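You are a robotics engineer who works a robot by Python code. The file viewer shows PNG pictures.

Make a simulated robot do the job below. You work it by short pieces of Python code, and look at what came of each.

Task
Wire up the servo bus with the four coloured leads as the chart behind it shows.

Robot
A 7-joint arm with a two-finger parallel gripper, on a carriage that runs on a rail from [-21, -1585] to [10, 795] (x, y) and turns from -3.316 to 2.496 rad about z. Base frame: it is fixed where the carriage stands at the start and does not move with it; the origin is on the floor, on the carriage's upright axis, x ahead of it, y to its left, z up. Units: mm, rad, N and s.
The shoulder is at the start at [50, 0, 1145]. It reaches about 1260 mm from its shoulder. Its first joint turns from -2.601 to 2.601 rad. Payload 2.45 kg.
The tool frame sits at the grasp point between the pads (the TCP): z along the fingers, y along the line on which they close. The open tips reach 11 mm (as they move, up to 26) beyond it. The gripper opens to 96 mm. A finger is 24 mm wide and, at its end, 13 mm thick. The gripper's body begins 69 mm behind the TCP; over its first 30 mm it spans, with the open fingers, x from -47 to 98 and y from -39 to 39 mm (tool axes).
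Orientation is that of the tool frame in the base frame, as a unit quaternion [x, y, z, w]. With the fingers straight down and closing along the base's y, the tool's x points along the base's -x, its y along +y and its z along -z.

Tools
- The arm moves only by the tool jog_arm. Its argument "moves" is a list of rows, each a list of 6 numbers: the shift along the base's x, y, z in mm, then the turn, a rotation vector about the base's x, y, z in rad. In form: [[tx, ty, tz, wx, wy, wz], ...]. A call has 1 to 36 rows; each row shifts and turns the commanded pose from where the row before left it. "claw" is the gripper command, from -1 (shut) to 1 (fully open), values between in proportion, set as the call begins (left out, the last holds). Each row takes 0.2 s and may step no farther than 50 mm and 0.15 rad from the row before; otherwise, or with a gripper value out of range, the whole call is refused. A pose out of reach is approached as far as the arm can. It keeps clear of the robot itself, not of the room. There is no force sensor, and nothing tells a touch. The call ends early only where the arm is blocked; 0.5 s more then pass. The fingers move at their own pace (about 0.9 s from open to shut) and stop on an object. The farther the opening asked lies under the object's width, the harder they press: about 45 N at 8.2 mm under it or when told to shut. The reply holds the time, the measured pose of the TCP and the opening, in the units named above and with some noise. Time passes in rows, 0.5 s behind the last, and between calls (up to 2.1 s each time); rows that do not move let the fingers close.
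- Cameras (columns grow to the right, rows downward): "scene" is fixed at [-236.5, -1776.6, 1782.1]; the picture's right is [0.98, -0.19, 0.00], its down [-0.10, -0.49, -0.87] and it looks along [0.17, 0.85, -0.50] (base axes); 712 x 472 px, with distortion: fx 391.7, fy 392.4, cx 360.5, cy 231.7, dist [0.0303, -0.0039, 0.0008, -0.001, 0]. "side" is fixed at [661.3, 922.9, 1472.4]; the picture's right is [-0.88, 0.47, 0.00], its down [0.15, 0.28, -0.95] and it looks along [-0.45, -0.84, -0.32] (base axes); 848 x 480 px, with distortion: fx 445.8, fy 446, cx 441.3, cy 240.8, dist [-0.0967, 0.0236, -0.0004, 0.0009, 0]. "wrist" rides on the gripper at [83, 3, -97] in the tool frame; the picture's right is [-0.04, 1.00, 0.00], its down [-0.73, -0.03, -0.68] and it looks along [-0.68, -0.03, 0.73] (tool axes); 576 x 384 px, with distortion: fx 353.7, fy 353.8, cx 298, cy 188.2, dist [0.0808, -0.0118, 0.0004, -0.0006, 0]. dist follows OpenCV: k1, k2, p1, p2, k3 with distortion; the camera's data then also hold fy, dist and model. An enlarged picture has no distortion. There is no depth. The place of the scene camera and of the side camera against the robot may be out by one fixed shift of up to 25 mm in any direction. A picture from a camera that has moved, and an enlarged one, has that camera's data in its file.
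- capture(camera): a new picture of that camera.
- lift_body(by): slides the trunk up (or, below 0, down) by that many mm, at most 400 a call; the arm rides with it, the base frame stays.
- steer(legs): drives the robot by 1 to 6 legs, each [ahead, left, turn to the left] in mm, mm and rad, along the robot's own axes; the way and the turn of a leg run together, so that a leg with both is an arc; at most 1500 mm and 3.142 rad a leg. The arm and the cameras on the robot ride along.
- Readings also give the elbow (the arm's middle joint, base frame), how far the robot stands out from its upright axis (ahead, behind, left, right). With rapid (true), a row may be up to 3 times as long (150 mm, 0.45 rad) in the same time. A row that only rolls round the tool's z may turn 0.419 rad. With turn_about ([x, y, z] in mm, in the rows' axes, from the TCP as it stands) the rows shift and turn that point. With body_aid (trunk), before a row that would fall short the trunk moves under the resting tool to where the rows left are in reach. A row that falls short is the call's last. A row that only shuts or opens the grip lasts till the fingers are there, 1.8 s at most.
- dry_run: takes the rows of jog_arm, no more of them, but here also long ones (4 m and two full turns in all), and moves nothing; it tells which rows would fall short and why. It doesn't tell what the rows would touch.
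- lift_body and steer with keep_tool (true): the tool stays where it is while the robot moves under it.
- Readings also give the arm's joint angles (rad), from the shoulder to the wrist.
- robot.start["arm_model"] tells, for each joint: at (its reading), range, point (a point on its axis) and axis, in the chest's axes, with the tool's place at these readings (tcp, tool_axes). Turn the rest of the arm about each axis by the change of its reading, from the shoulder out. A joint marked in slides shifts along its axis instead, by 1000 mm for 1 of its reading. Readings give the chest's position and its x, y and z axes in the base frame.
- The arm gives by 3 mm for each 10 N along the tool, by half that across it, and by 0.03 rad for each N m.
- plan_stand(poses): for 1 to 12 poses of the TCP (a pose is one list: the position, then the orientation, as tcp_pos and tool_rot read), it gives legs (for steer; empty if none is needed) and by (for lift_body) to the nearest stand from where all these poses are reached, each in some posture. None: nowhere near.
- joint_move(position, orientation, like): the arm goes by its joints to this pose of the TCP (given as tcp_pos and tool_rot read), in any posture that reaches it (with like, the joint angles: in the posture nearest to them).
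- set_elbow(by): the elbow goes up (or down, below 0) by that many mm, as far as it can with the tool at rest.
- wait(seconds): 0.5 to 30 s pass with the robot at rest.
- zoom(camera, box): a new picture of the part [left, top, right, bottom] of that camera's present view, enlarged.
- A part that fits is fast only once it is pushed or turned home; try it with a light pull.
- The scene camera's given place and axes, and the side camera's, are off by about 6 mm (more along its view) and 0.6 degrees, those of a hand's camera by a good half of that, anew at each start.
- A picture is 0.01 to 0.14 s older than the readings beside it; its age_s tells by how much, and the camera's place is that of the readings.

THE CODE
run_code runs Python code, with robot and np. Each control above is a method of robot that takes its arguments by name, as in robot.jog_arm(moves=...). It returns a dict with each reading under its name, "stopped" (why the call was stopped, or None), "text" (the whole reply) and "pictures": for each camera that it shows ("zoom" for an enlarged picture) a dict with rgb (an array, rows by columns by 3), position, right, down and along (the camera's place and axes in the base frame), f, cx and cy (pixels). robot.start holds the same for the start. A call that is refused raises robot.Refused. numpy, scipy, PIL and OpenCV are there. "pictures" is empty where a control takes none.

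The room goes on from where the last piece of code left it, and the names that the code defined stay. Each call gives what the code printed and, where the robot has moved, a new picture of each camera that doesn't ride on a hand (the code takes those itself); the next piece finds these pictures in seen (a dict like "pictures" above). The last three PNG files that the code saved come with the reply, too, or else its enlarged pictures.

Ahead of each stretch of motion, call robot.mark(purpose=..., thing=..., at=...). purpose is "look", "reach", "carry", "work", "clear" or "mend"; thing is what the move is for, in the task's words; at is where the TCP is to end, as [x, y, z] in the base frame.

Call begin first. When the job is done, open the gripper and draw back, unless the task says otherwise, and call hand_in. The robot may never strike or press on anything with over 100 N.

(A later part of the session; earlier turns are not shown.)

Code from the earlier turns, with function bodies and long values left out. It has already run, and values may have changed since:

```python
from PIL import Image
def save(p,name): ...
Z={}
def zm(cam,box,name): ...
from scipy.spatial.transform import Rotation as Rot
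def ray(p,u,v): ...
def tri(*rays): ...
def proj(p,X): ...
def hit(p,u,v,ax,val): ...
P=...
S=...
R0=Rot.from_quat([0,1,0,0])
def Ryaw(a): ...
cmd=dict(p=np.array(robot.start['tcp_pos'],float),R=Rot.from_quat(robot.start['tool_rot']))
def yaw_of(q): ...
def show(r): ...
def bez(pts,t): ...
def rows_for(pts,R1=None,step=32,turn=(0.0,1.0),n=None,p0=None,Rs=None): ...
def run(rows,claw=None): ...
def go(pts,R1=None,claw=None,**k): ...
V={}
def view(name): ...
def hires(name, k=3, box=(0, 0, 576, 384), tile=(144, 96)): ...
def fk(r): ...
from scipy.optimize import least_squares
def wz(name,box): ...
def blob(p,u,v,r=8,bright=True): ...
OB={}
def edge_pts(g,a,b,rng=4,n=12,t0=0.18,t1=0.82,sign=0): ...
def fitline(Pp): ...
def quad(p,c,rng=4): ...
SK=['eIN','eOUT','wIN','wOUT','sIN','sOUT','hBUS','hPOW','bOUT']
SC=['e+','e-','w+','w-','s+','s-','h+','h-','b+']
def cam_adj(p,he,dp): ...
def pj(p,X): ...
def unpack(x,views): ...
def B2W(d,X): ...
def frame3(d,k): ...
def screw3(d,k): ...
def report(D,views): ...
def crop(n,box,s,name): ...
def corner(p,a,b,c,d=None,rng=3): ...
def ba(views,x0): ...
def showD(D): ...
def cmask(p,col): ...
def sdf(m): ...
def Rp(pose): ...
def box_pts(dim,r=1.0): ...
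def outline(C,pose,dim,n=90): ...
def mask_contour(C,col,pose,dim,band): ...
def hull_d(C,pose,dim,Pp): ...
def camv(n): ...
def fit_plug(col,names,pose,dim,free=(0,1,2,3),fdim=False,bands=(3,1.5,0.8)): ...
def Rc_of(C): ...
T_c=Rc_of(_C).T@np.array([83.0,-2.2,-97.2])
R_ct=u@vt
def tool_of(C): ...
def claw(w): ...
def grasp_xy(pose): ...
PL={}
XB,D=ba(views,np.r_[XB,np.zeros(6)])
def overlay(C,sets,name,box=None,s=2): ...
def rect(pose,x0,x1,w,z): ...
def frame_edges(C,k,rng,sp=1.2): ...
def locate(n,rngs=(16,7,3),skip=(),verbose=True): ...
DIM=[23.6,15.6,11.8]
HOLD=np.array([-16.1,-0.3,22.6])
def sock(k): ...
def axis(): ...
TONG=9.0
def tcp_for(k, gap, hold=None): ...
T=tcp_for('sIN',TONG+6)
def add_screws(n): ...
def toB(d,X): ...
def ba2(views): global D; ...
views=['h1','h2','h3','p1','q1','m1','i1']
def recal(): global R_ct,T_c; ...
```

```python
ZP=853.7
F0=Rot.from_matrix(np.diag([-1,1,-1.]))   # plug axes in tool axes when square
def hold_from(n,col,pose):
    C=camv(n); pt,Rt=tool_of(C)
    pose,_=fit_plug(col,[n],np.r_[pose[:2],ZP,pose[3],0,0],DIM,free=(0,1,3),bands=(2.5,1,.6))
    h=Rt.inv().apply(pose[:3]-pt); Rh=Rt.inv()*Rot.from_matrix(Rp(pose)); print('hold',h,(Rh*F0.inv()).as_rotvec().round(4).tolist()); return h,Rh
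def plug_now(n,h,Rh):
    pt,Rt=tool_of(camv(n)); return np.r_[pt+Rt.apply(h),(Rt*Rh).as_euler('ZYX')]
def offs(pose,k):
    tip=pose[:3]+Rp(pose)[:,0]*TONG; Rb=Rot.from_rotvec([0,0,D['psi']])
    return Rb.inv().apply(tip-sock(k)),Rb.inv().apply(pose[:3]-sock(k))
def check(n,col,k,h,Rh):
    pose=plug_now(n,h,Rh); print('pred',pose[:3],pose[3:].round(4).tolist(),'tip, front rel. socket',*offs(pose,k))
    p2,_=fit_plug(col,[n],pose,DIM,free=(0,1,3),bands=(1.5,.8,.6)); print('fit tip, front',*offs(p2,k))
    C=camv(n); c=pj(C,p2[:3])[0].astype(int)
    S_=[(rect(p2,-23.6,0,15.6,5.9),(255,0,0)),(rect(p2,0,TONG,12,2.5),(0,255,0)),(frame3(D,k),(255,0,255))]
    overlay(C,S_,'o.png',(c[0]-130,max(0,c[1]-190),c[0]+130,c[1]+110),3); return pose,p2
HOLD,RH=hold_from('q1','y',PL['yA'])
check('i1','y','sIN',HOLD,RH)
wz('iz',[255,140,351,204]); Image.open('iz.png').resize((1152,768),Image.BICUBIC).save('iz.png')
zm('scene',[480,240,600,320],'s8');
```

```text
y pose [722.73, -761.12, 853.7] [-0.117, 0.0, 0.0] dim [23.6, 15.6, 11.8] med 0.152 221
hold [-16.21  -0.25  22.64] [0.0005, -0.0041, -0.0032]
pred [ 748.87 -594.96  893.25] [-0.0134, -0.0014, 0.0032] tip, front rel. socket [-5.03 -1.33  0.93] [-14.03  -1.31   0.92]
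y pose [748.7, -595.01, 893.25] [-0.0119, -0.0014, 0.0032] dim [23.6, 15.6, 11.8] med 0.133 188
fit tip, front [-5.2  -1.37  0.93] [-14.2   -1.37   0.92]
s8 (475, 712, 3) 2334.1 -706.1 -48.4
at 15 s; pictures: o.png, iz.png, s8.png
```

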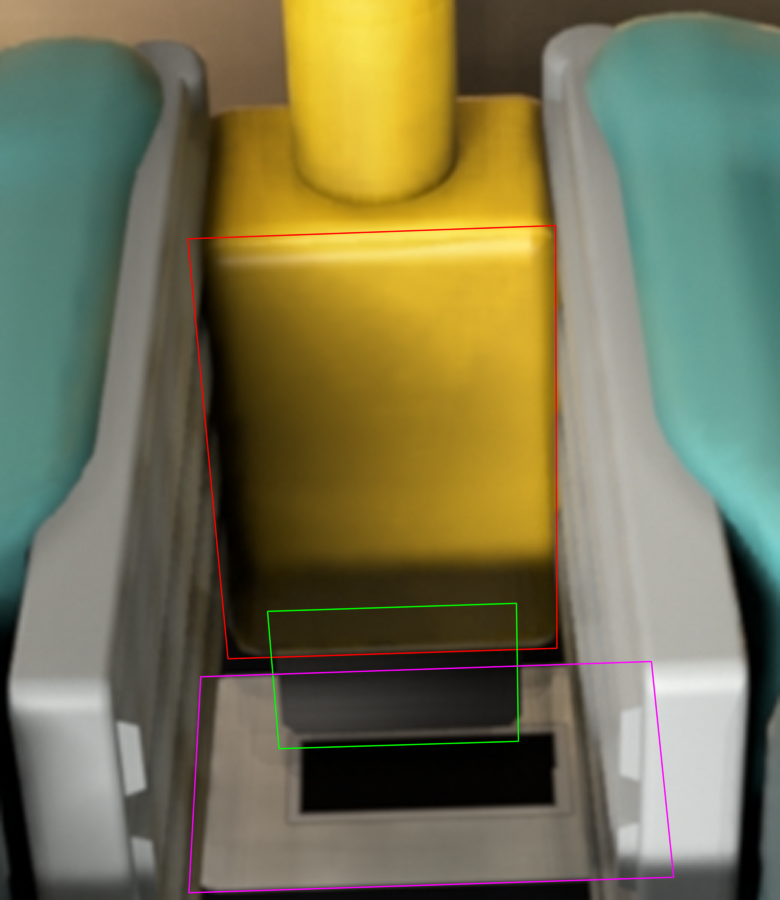

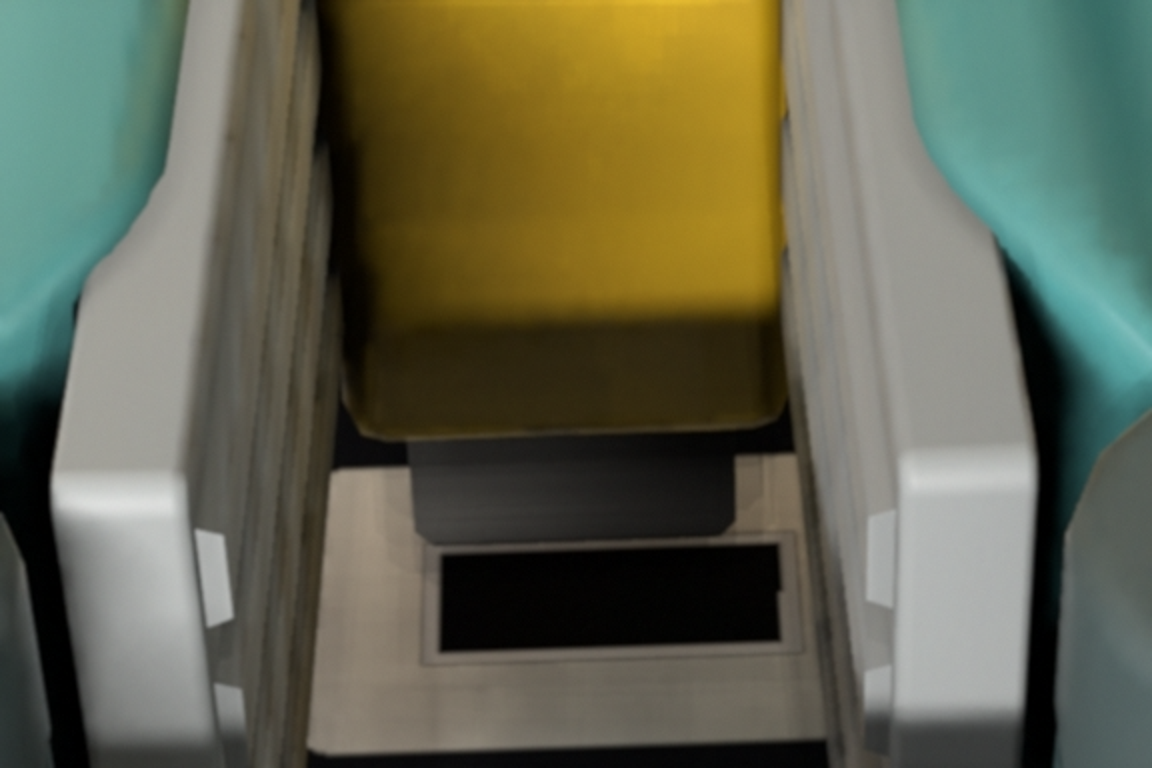

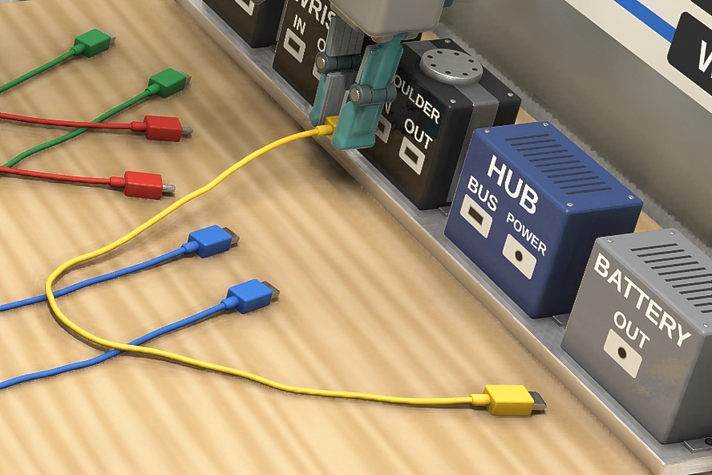

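```python
Rb=Rot.from_rotvec([0,0,D['psi']])
robot.mark(purpose='carry',thing='yellow lead, first plug to SHOULDER IN',at=(cmd['p']+[4.5,1.3,-0.9]).tolist())
r=run([np.r_[Rb.apply([2,1.35,-0.93]),0,0,0].tolist(),np.r_[Rb.apply([2.3,0,0]),0,0,0].tolist()])
hires('i2',k=3,box=(60,60,540,330)); add_screws('i2'); locate('i2'); check('i2','y','sIN',HOLD,RH);
```

```text
t 15.4 tcp [738.2, -595.4, 915.5] cmd [736.8, -592.4, 913.3] rot err [0.002, 0.002, 0.0021] w 15.8 stopped None
i2 cam [ 654.1 -590.4 1011.9] [0. 0. 0.] zoom f 1429.6 -380.0 -178.8
i2 dp [0.33, 0.54, 0.31] [0.0014, 0.0013, 0.0012] med px 0.07 {'wIN': 24, 'wOUT': 56, 'sIN': 19, 'sOUT': 25, 'hBUS': 34} 
  tool [737.15, -593.3, 914.81] [0.0041, 0.0035, -0.0166] tool-cmd [0.35, -0.93, 1.49]
pred [ 753.27 -593.72  892.11] [-0.0134, -0.0006, 0.0036] tip, front rel. socket [-0.65 -0.05 -0.22] [-9.65 -0.03 -0.23]
y pose [753.07, -593.82, 892.11] [-0.0153, -0.0006, 0.0036] dim [23.6, 15.6, 11.8] med 0.148 185
fit tip, front [-0.85 -0.16 -0.22] [-9.84 -0.13 -0.23]
at 15 s; pictures: scene, side, i2.png, o.png
```

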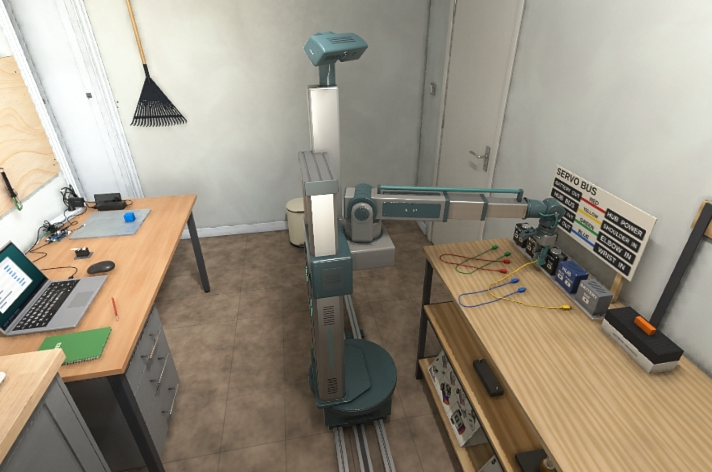

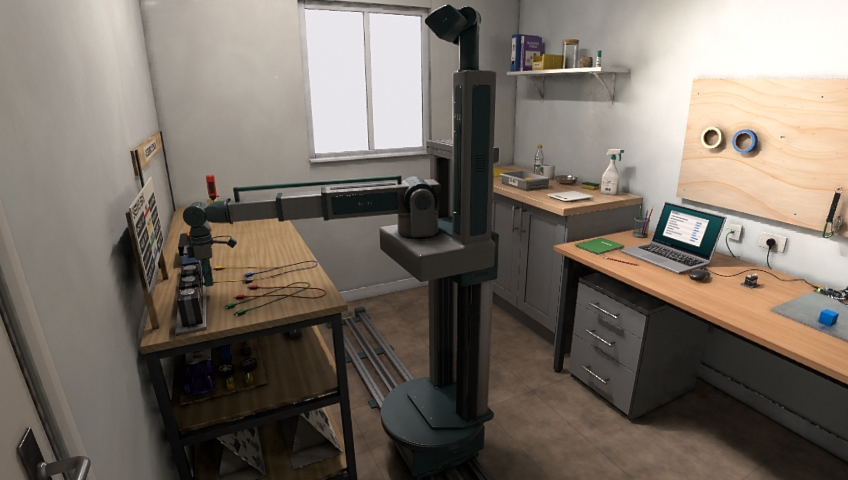

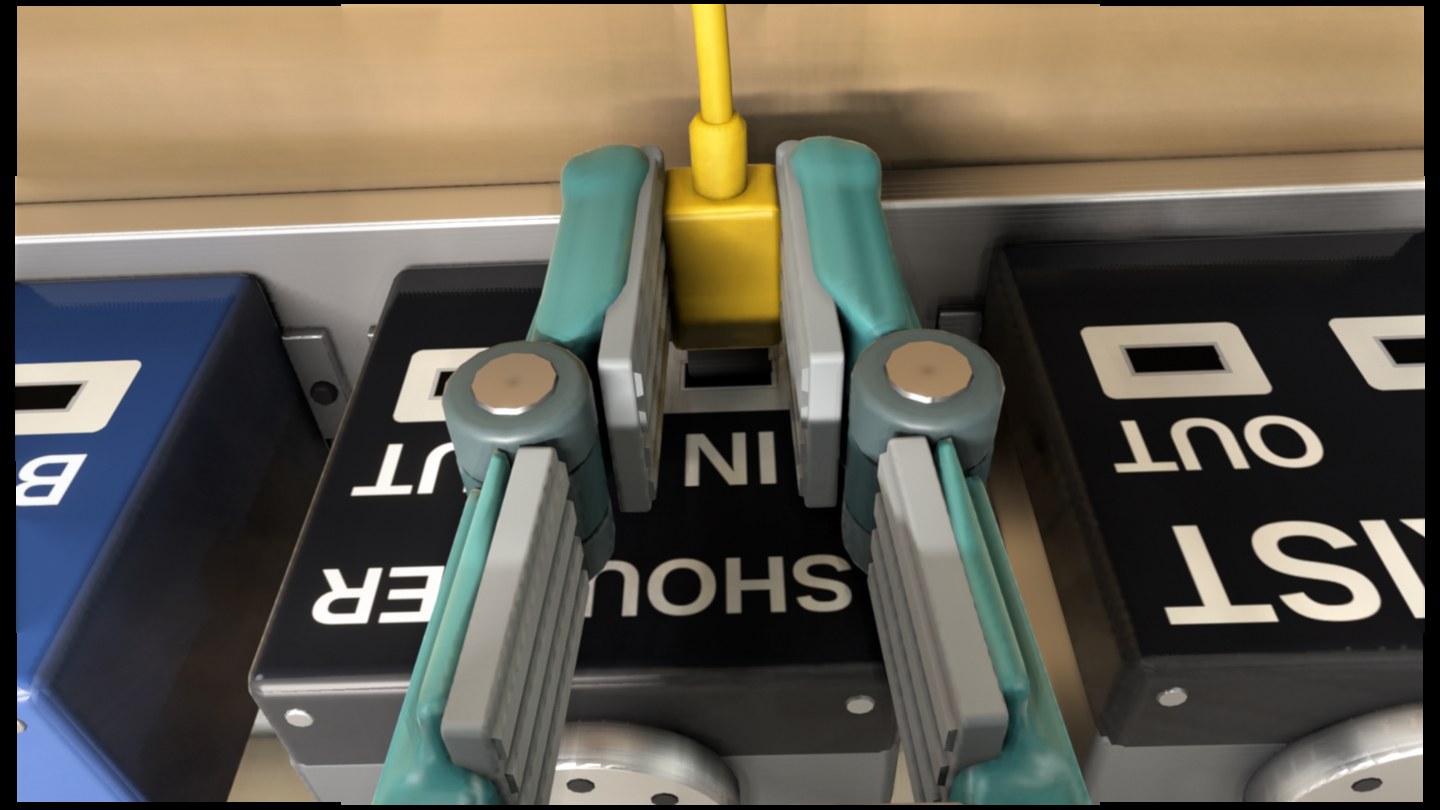

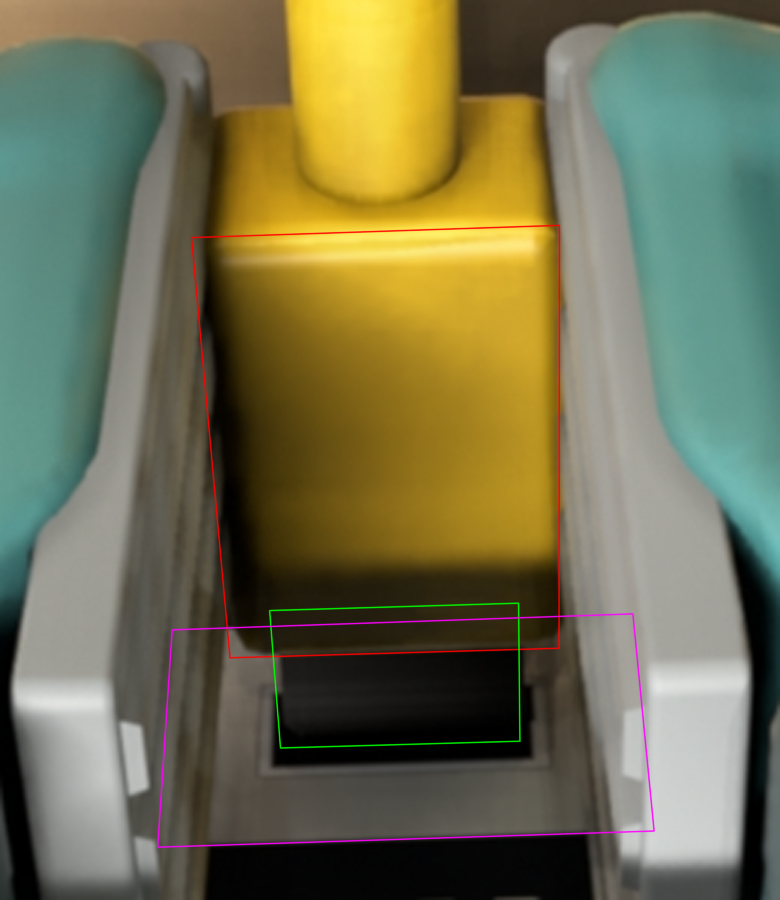

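```python
def push(ds,lat=(0,0)):
    rows=[np.r_[Rb.apply([d,0,0]),0,0,0] for d in ds]; rows[0][:3]+=Rb.apply([0,lat[0],lat[1]]); return [r_.tolist() for r_ in rows]
robot.mark(purpose='work',thing='yellow plug into SHOULDER IN',at=(cmd['p']+[9.8,0,0]).tolist())
r=run(push([3.5,3.5,3,2.7],(0.1,0.2)))
hires('i3',k=3,box=(60,60,540,330)); locate('i3'); check('i3','y','sIN',HOLD,RH);
```

```text
t 16.6 tcp [745.1, -595.8, 913.9] cmd [749.5, -592.4, 913.5] rot err [0.0021, 0.008, -0.0039] w 15.8 stopped None
i3 cam [ 664.  -589.6 1014.2] [0. 0. 0.] zoom f 1429.6 -380.0 -178.8
i3 dp [-0.56, -0.23, -0.89] [0.0006, 0.0014, 0.0014] med px 0.05 {'wIN': 20, 'wOUT': 56, 'sOUT': 34, 'hBUS': 28} 
  tool [745.44, -593.31, 915.3] [0.0041, 0.0108, -0.0173] tool-cmd [-4.06, -0.9, 1.79]
pred [ 761.4  -593.75  892.48] [-0.0141, 0.0067, 0.0035] tip, front rel. socket [7.48 0.02 0.09] [-1.52  0.04  0.15]
y pose [761.74, -593.83, 892.48] [-0.0148, 0.0067, 0.0035] dim [23.6, 15.6, 11.8] med 0.071 129
fit tip, front [ 7.82 -0.07  0.09] [-1.18 -0.04  0.15]
at 17 s; pictures: scene, side, i3.png, o.png
```

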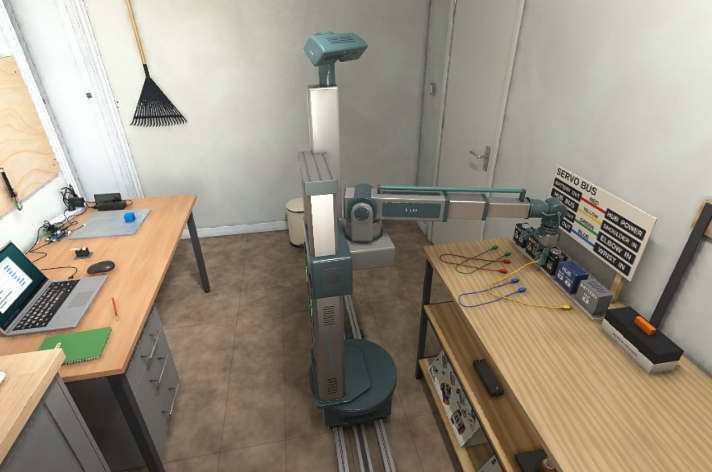

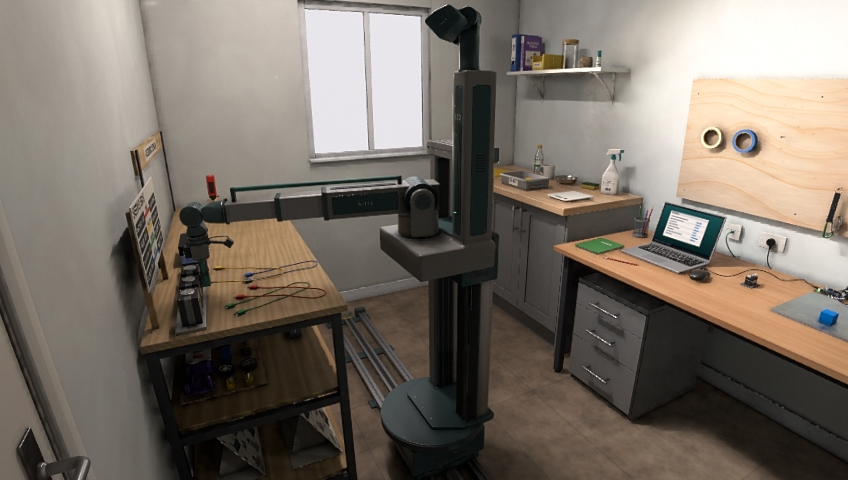

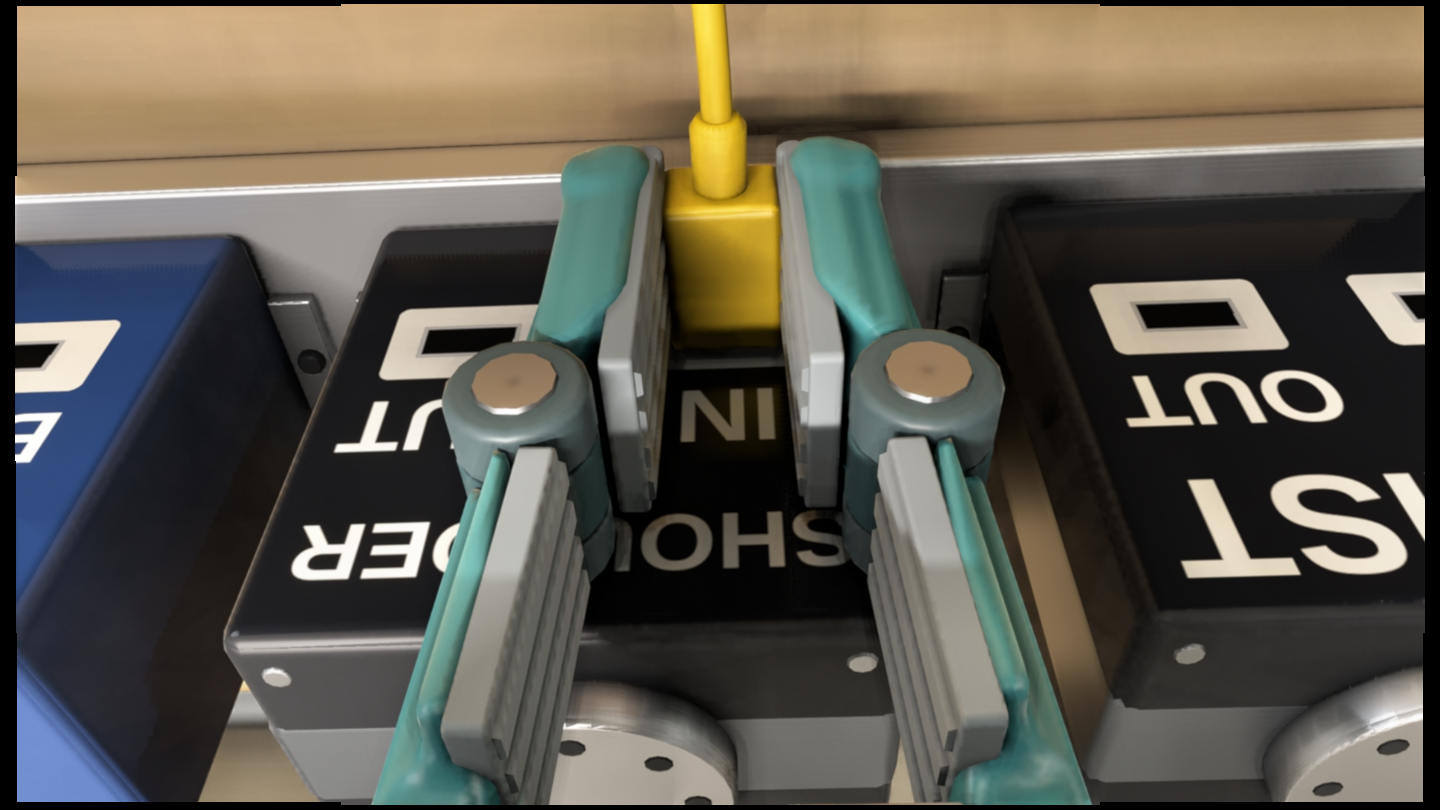

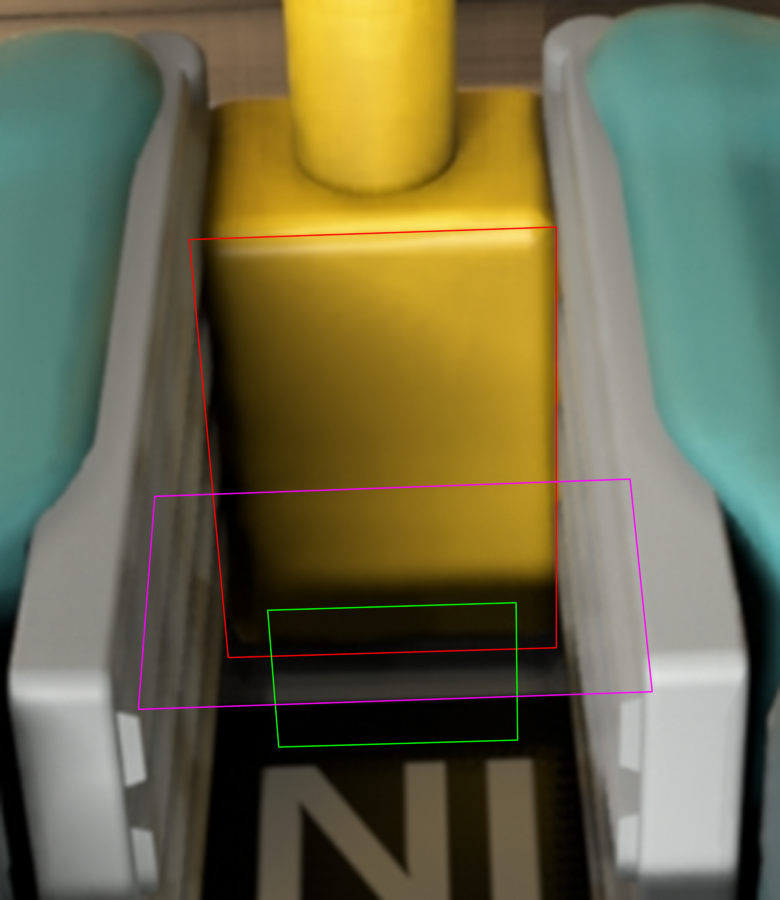

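```python
r=run(push([1.3,1.2]))
hires('i4',k=3,box=(60,60,540,330)); locate('i4'); check('i4','y','sIN',HOLD,RH);
zm('scene',[520,245,556,269],'s9');
```

```text
t 17.1 tcp [747.4, -595.4, 914.9] cmd [752.0, -592.4, 913.5] rot err [0.0021, 0.01, -0.0039] w 15.8 stopped None
i4 cam [ 664.9 -589.8 1012.7] [0. 0. 0.] zoom f 1429.6 -380.0 -178.8
i4 dp [0.15, 0.0, 0.79] [0.0012, -0.0002, 0.0026] med px 0.04 {'wIN': 18, 'wOUT': 56, 'sIN': 1, 'sOUT': 36, 'hBUS': 27} 
  tool [746.86, -593.31, 915.32] [0.004, 0.0128, -0.0175] tool-cmd [-5.14, -0.86, 1.8]
pred [ 762.78 -593.75  892.47] [-0.0142, 0.0087, 0.0034] tip, front rel. socket [8.86 0.03 0.06] [-0.14  0.06  0.14]
y pose [763.23, -593.83, 892.47] [-0.0148, 0.0087, 0.0034] dim [23.6, 15.6, 11.8] med 0.07 129
fit tip, front [ 9.31 -0.05  0.06] [ 0.31 -0.02  0.14]
s9 (475, 712, 3) 6257.9 -2465.8 -163.0
at 17 s; pictures: scene, side, i4.png, o.png, s9.png
```

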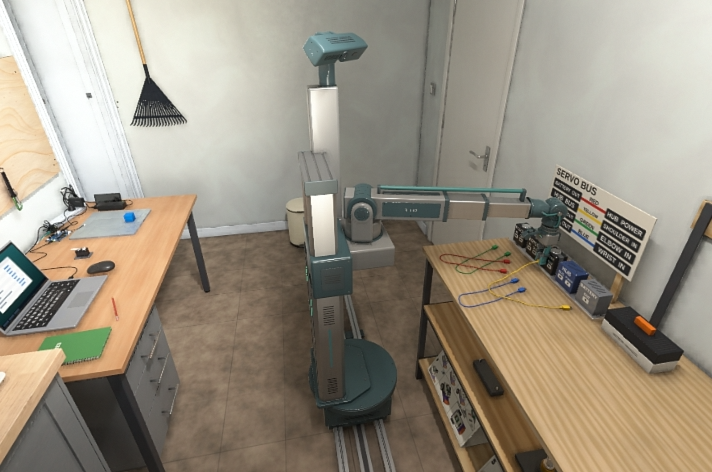

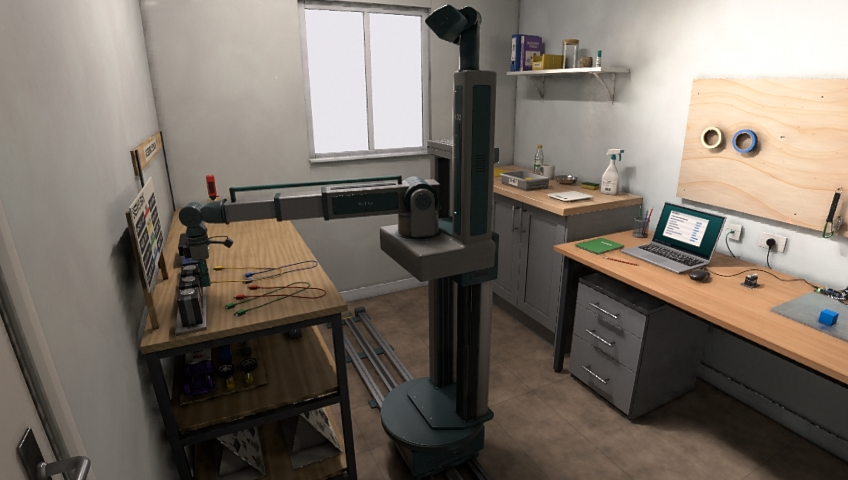

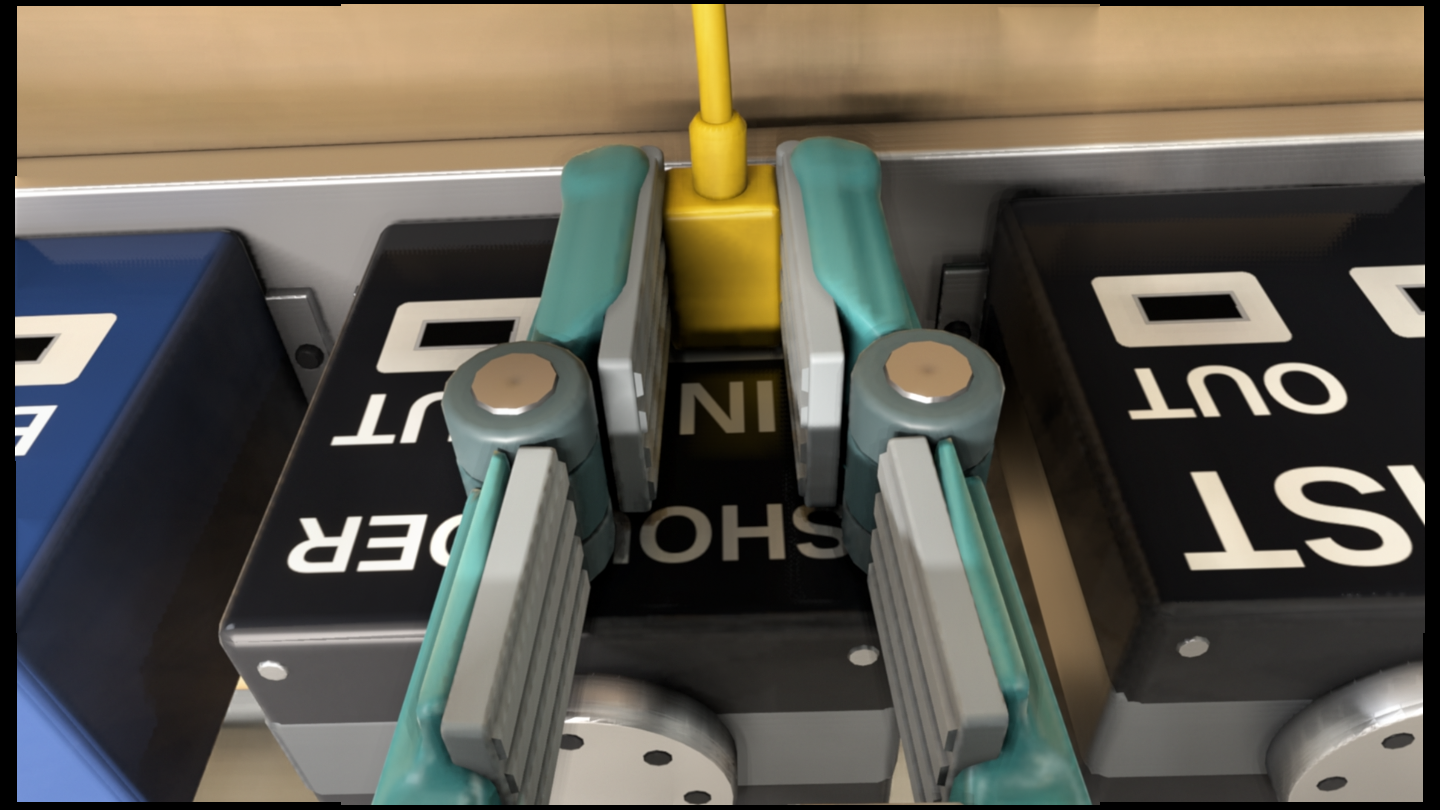

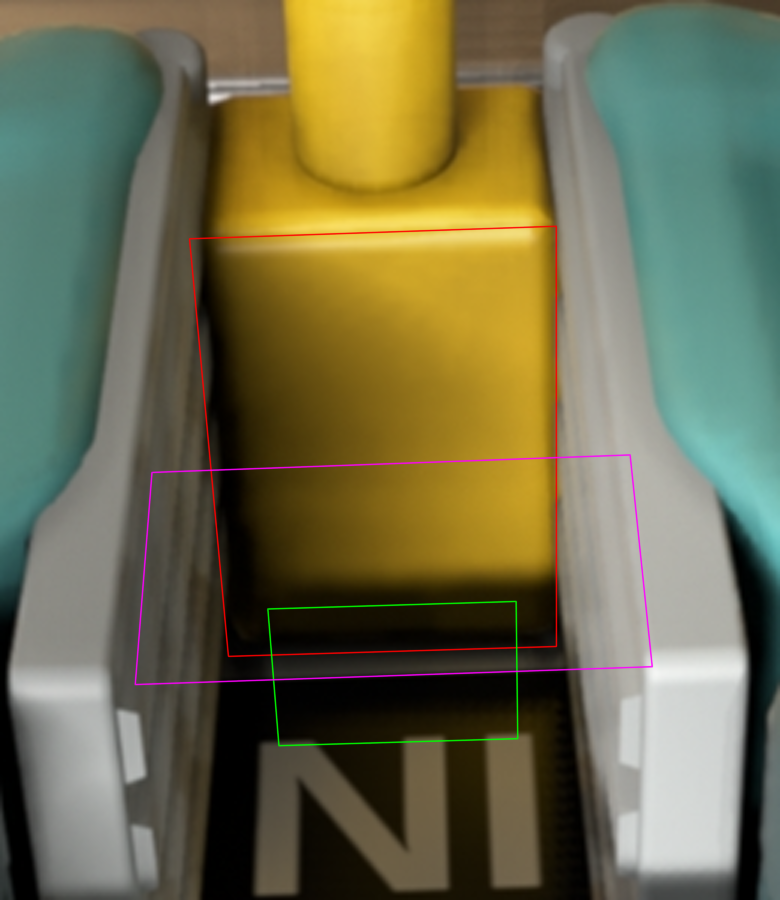

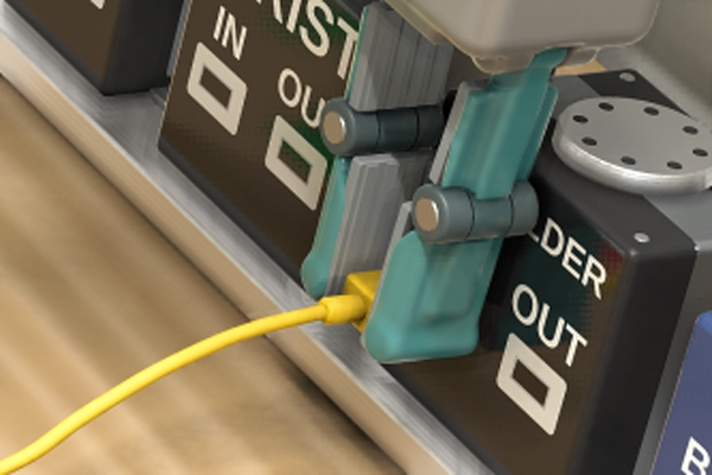

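```python
robot.mark(purpose='work',thing='light pull on yellow plug in SHOULDER IN',at=(cmd['p']+[-8,0,0]).tolist())
r=run(push([-4.5,-3.5]))
hires('i5',k=3,box=(60,60,540,330)); locate('i5'); check('i5','y','sIN',HOLD,RH);
```

```text
t 17.7 tcp [747.2, -595.3, 914.7] cmd [744.0, -592.4, 913.5] rot err [0.002, -0.0, -0.0019] w 15.8 stopped None
i5 cam [ 663.2 -588.6 1012.4] [0. 0. 0.] zoom f 1429.6 -380.0 -178.8
i5 dp [0.68, -0.84, 0.08] [0.0018, 0.0019, 0.0007] med px 0.08 {'wIN': 18, 'wOUT': 56, 'sOUT': 36, 'hBUS': 27} 
  tool [746.66, -593.23, 915.13] [0.0018, 0.0029, -0.0182] tool-cmd [2.66, -0.88, 1.62]
pred [ 762.79 -593.74  892.44] [-0.015, -0.0012, 0.0012] tip, front rel. socket [8.88 0.04 0.12] [-0.12  0.07  0.11]
y pose [763.25, -593.8, 892.44] [-0.0146, -0.0012, 0.0012] dim [23.6, 15.6, 11.8] med 0.072 127
fit tip, front [ 9.34 -0.02  0.12] [0.34 0.01 0.11]
at 18 s; pictures: scene, side, i5.png, o.png
```

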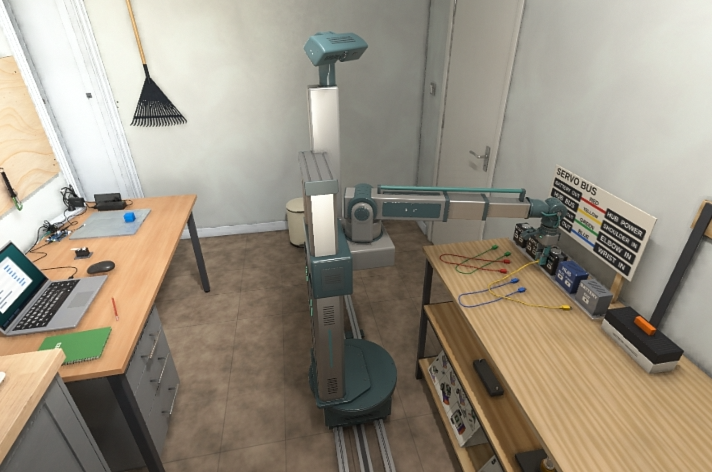

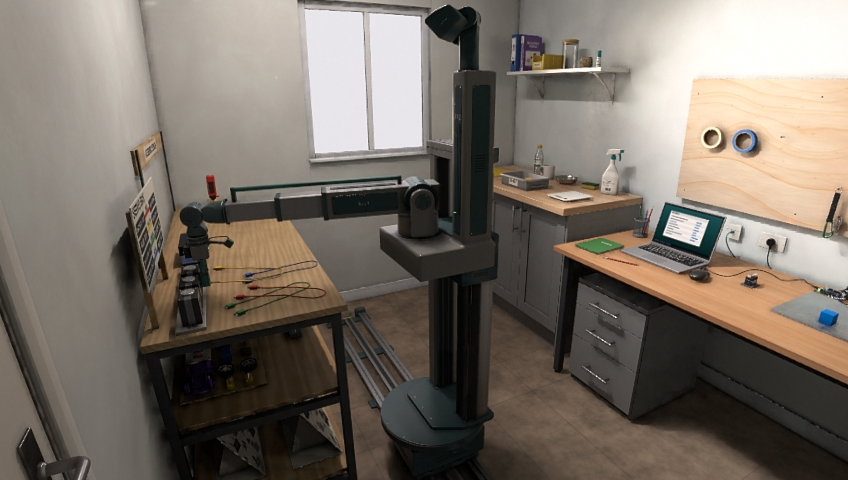

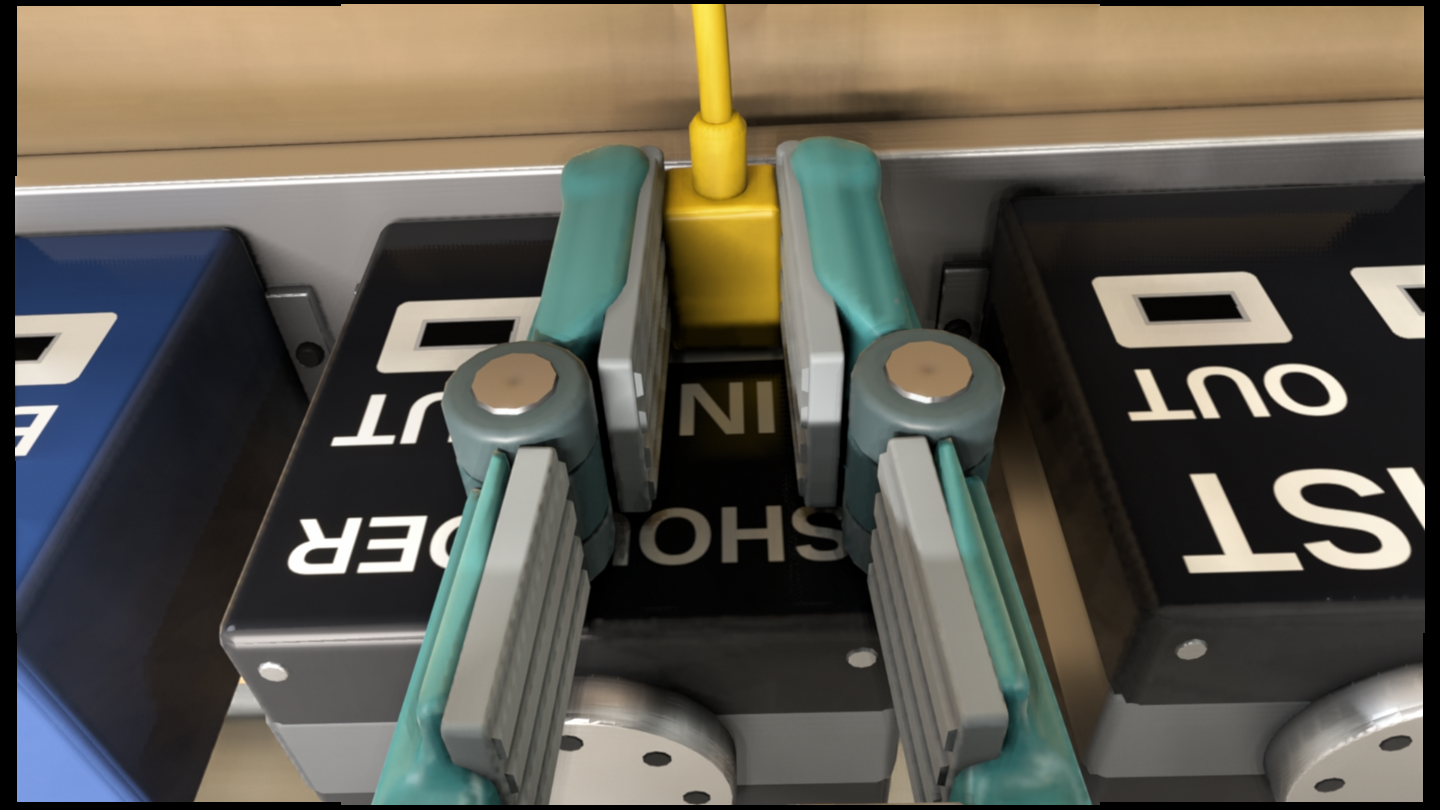

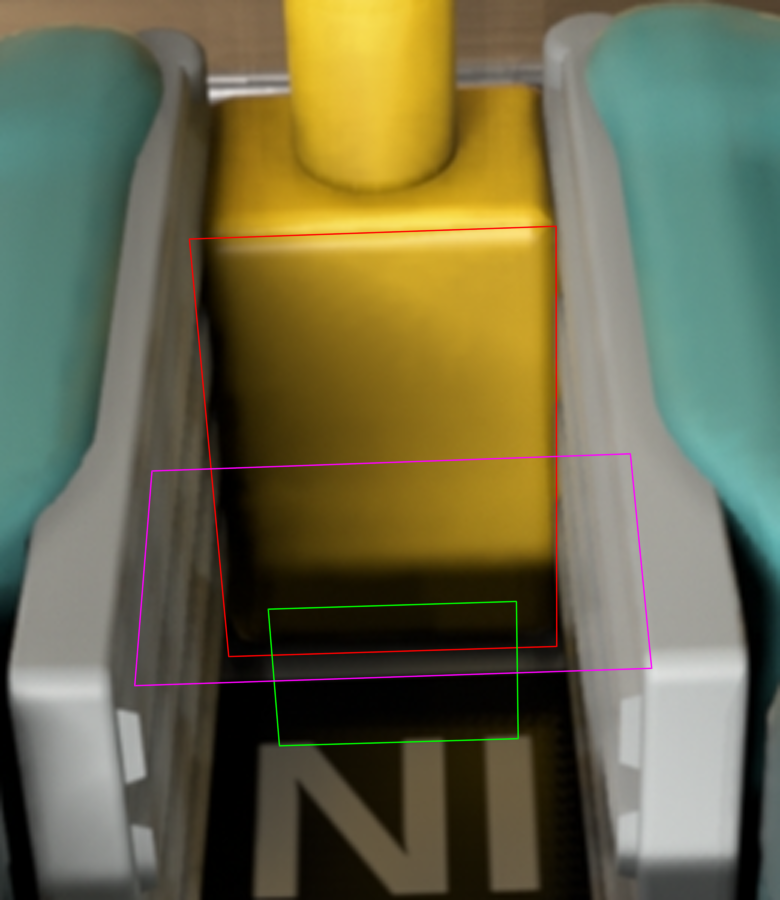

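```python
PL['rB']=np.array([613.6,-581.3,ZP,-0.33,0,0])
PL['rB'],_=fit_plug('r',['m1','h2'],PL['rB'],DIM,free=(0,1,3),bands=(2,1,.6))
PL['gA'],_=fit_plug('g',['h1','h2'],PL['gA'],DIM)
PL0={k:v.copy() for k,v in PL.items()}
def fixed_fit(sets,pts):
    x=np.zeros(6)
    def ad(p,x): return cam_adj(p,np.zeros(3),x)
    def rp(x): return np.concatenate([(pj(ad(Z[n],x),X)[0]-uv)*1500/Z[n]['f'] for n,uv,X in pts])
    x=least_squares(lambda x:np.r_[rp(x),x[:3]/20,x[3:]/0.012],x,x_scale=[10,10,10,.01,.01,.01]).x
    for band in(3,1.5,1):
        K=[(n,k,)+mask_contour(ad(Z[n],x),k[0],PL0[k],DIM,band) for n,k in sets]
        def res(x): return np.r_[np.concatenate([hull_d(ad(Z[n],x),PL0[k],DIM,Pp)/sc for n,k,Pp,sc in K])/0.6,rp(x)/0.3,x[:3]/20,x[3:]/0.012]
        s=least_squares(res,x,loss='soft_l1',x_scale=[10,10,10,.01,.01,.01]); x=s.x
    print(x.round(4).tolist(),np.abs(rp(x)).max(),np.median(np.abs(s.fun))); return x
top=lambda k: PL0[k][:3]+Rp(PL0[k])@[-12,0,5.9]
ADJ={}
ADJ['scene']=fixed_fit([('s2',k) for k in PL0],[(n,np.array(uv,float),sock(k)) for k,(n,uv) in S.items()])
ADJ['side']=fixed_fit([('d2',k) for k in PL0],[('d2',np.array(P[k][1],float),top(k)) for k in PL0])
def fz(cam,box,name):
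    p=robot.zoom(camera=cam,box=box)['pictures']['zoom']; save(p,name+'.png'); C=cam_adj(p,np.zeros(3),ADJ[cam]); Z[name]=C; return C
def track(keys):
    Cs=fz('scene',[470,235,590,315],'ts')
    for k in keys:
        p,_=fit_plug(k[0],[Cs],np.r_[PL[k][:2],ZP,PL[k][3],0,0],DIM,free=(0,1,3),bands=(8,4,2,1)); print(k,'moved',p[:2]-PL[k][:2],round(p[3]-PL[k][3],3)); TR[k]=p
TR={}
track(['yB','bA','bB','rA','rB','gB','gA'])
```

```text
r pose [613.11, -582.88, 853.7] [-0.4325, 0.0, 0.0] dim [23.6, 15.6, 11.8] med 0.111 153
g pose [669.81, -395.74, 853.33] [0.4075, 0.0, 0.0] dim [23.6, 15.6, 11.8] med 0.154 249
[3.4623, 21.4679, 9.0661, 0.0014, 0.002, -0.006] 1.6247621176096623 0.49187147184905056
[11.0255, 20.3758, 8.3595, -0.0037, -0.0092, 0.0022] 2.700882910039603 0.577521402077352
y pose [716.08, -831.03, 853.7] [-0.2106, 0.0, 0.0] dim [23.6, 15.6, 11.8] med 0.043 32
yB moved [ 0.21 -1.34] -0.092
b pose [623.53, -642.29, 853.7] [0.3534, 0.0, 0.0] dim [23.6, 15.6, 11.8] med 0.285 36
bA moved [-0.94  1.44] 0.137
b pose [617.03, -700.51, 853.7] [0.3886, 0.0, 0.0] dim [23.6, 15.6, 11.8] med 0.241 37
bB moved [-0.91  1.44] 0.149
r pose [662.37, -521.26, 853.7] [-0.3517, 0.0, 0.0] dim [23.6, 15.6, 11.8] med 0.316 48
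rA moved [-0.02 -0.36] -0.055
r pose [612.85, -583.28, 853.7] [-0.4428, 0.0, 0.0] dim [23.6, 15.6, 11.8] med 0.254 48
rB moved [-0.26 -0.4 ] -0.01
g pose [696.02, -457.94, 853.7] [0.4346, 0.0, 0.0] dim [23.6, 15.6, 11.8] med 0.351 39
gB moved [-0.41  0.35] 0.029
g pose [668.92, -396.81, 853.7] [0.3433, 0.0, 0.0] dim [23.6, 15.6, 11.8] med 0.258 34
gA moved [-0.89 -1.07] -0.064
at 18 s; pictures: ts.png
```

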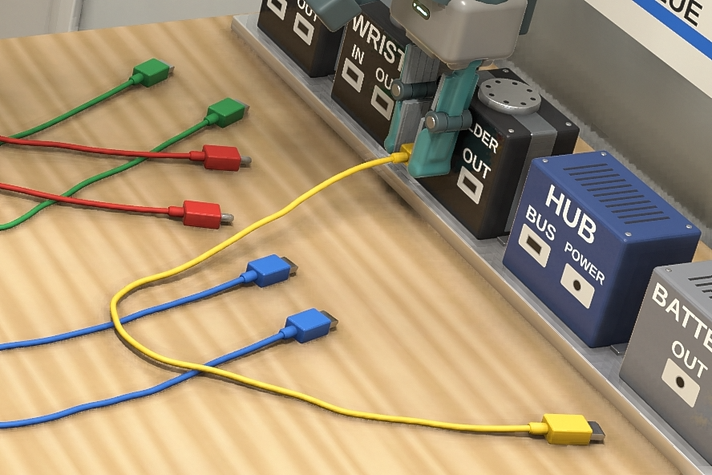

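```python
OFF=np.array([0.3,-0.5,0.7])   # measured tool minus commanded, free air
def pre_pose(k,z=900.):
    g=grasp_xy(PL[k]); return np.r_[g,z]-OFF, Ryaw(PL[k][3]-0.004)
def aim(n,k,pose=None):
    hires(n,k=3,box=(60,0,540,330)); C,pt,Rt=locate(n)
    p0=np.r_[(PL[k] if pose is None else pose)[:2],ZP,(PL[k] if pose is None else pose)[3],0,0]
    p,_=fit_plug(k[0],[n],p0,DIM,free=(0,1,3),bands=(4,2,1,.6)); PL[k]=p
    d=np.r_[grasp_xy(p),ZP+21.7]-pt; dy=p[3]-(Rt*R0.inv()).as_rotvec()[2]; print('to grasp',d,'yaw',round(dy,4)); return d,dy
robot.mark(purpose='clear',thing='yellow plug in SHOULDER IN',at=[738,-592,950])
r=run([[0]*6],claw=claw(28))
T,RT=pre_pose('yB')
robot.mark(purpose='reach',thing='yellow lead, second plug',at=[T[0],T[1],875])
r=go([[738,-592,975],[712,-640,975],[T[0],T[1]+20,975],[T[0],T[1],945],T],RT,step=30,turn=(0.15,0.85))
d,dy=aim('p2','yB')
```

```text
t 18.5 tcp [745.4, -592.8, 915.0] cmd [744.0, -592.4, 913.5] rot err [-0.0, -0.002, 0.0081] w 27.6 stopped None
t 21.2 tcp [700.6, -828.3, 901.6] cmd [699.2, -827.2, 899.3] rot err [0.002, -0.0001, 0.0062] w 27.6 stopped None
p2 cam [ 618.8 -814.8  997.6] [0. 0. 0.] zoom f 1429.6 -380.0 -178.8
p2 dp [-0.87, 0.11, 1.49] [-0.0016, 0.0005, -0.0013] med px 0.1 {'hPOW': 64, 'bOUT': 64} 
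  tool [699.94, -826.79, 901.77] [0.0004, 0.0025, -0.1173] tool-cmd [0.75, 0.45, 2.47]
y pose [715.82, -831.54, 853.7] [-0.2631, 0.0, 0.0] dim [23.6, 15.6, 11.8] med 0.125 227
to grasp [ -0.04  -0.46 -26.37] yaw -0.1458
at 21 s; pictures: scene, side, p2.png
```

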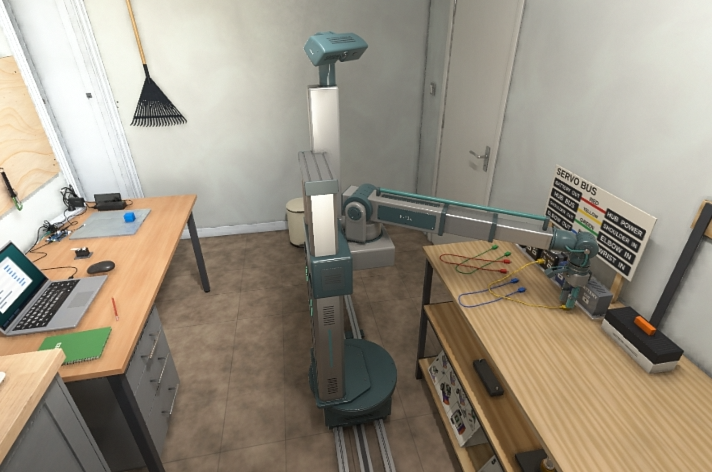

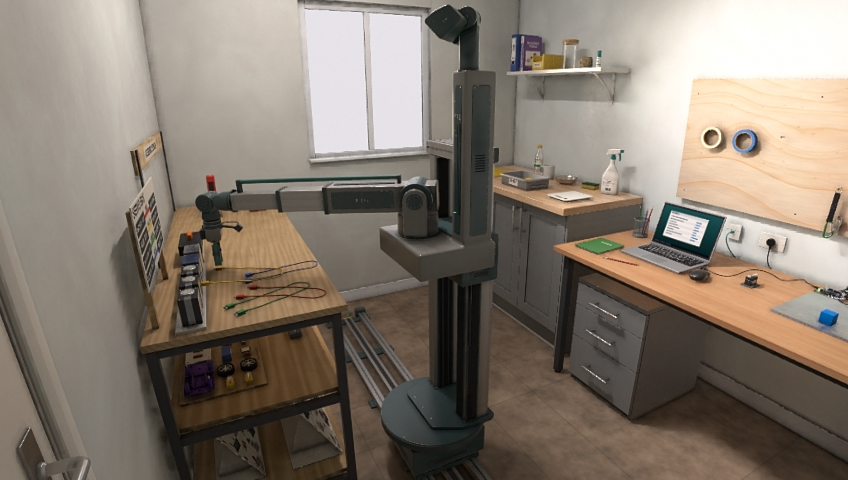

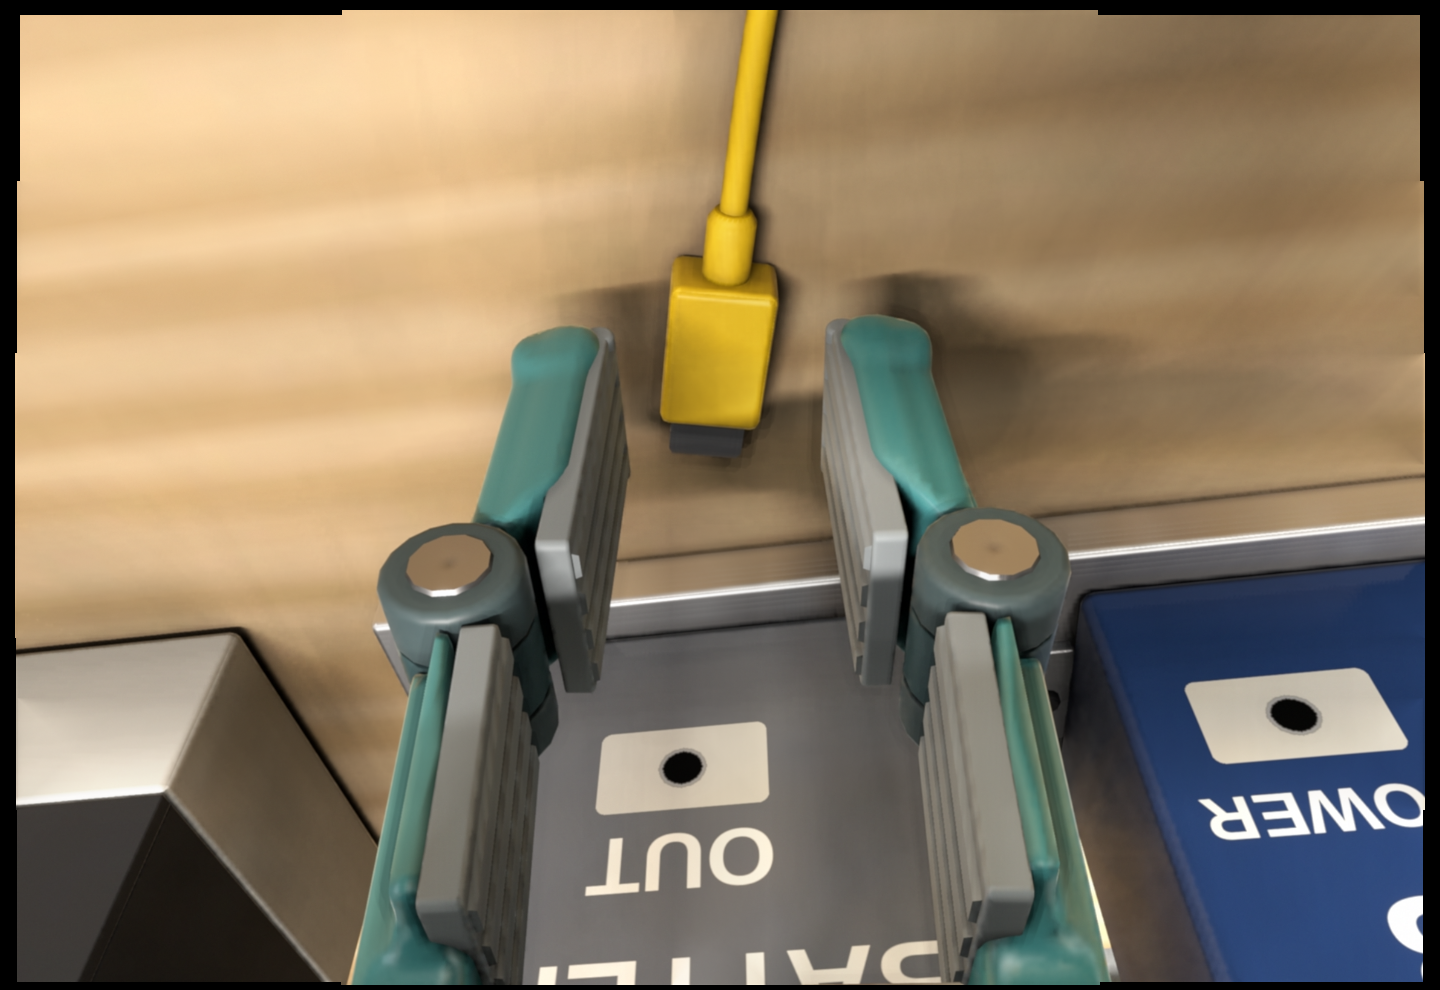

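```python
def grip(n,k,d,dy):
    go([cmd['p']+d],Rot.from_rotvec([0,0,dy])*cmd['R'],n=3,turn=(0,0.7))
    run([[0]*6],claw=-1)
    hires(n,k=3,box=(60,0,540,330)); locate(n)
    return hold_from(n,k[0],PL[k])
HOLD,RH=grip('q2','yB',d,dy)
```

```text
t 22.2 tcp [701.4, -831.0, 875.9] cmd [699.1, -827.7, 872.9] rot err [-0.004, 0.0005, 0.0033] w 27.6 stopped None
t 23.0 tcp [701.3, -830.8, 875.9] cmd [699.1, -827.7, 872.9] rot err [-0.002, 0.0003, 0.0033] w 16.3 stopped None
q2 cam [ 620.7 -805.3  973.3] [0. 0. 0.] zoom f 1429.6 -380.0 -178.8
q2 dp [0.19, 1.13, 0.19] [-0.0013, 0.0021, -0.0002] med px 0.18 {'hPOW': 21, 'bOUT': 64} 
  tool [700.22, -828.32, 876.2] [0.0006, 0.0022, -0.2662] tool-cmd [1.07, -0.62, 3.27]
y pose [715.44, -832.73, 853.7] [-0.2628, 0.0, 0.0] dim [23.6, 15.6, 11.8] med 0.127 207
hold [-15.9   -0.26  22.46] [0.0003, -0.0023, -0.0034]
at 23 s; pictures: scene, side, q2.png
```

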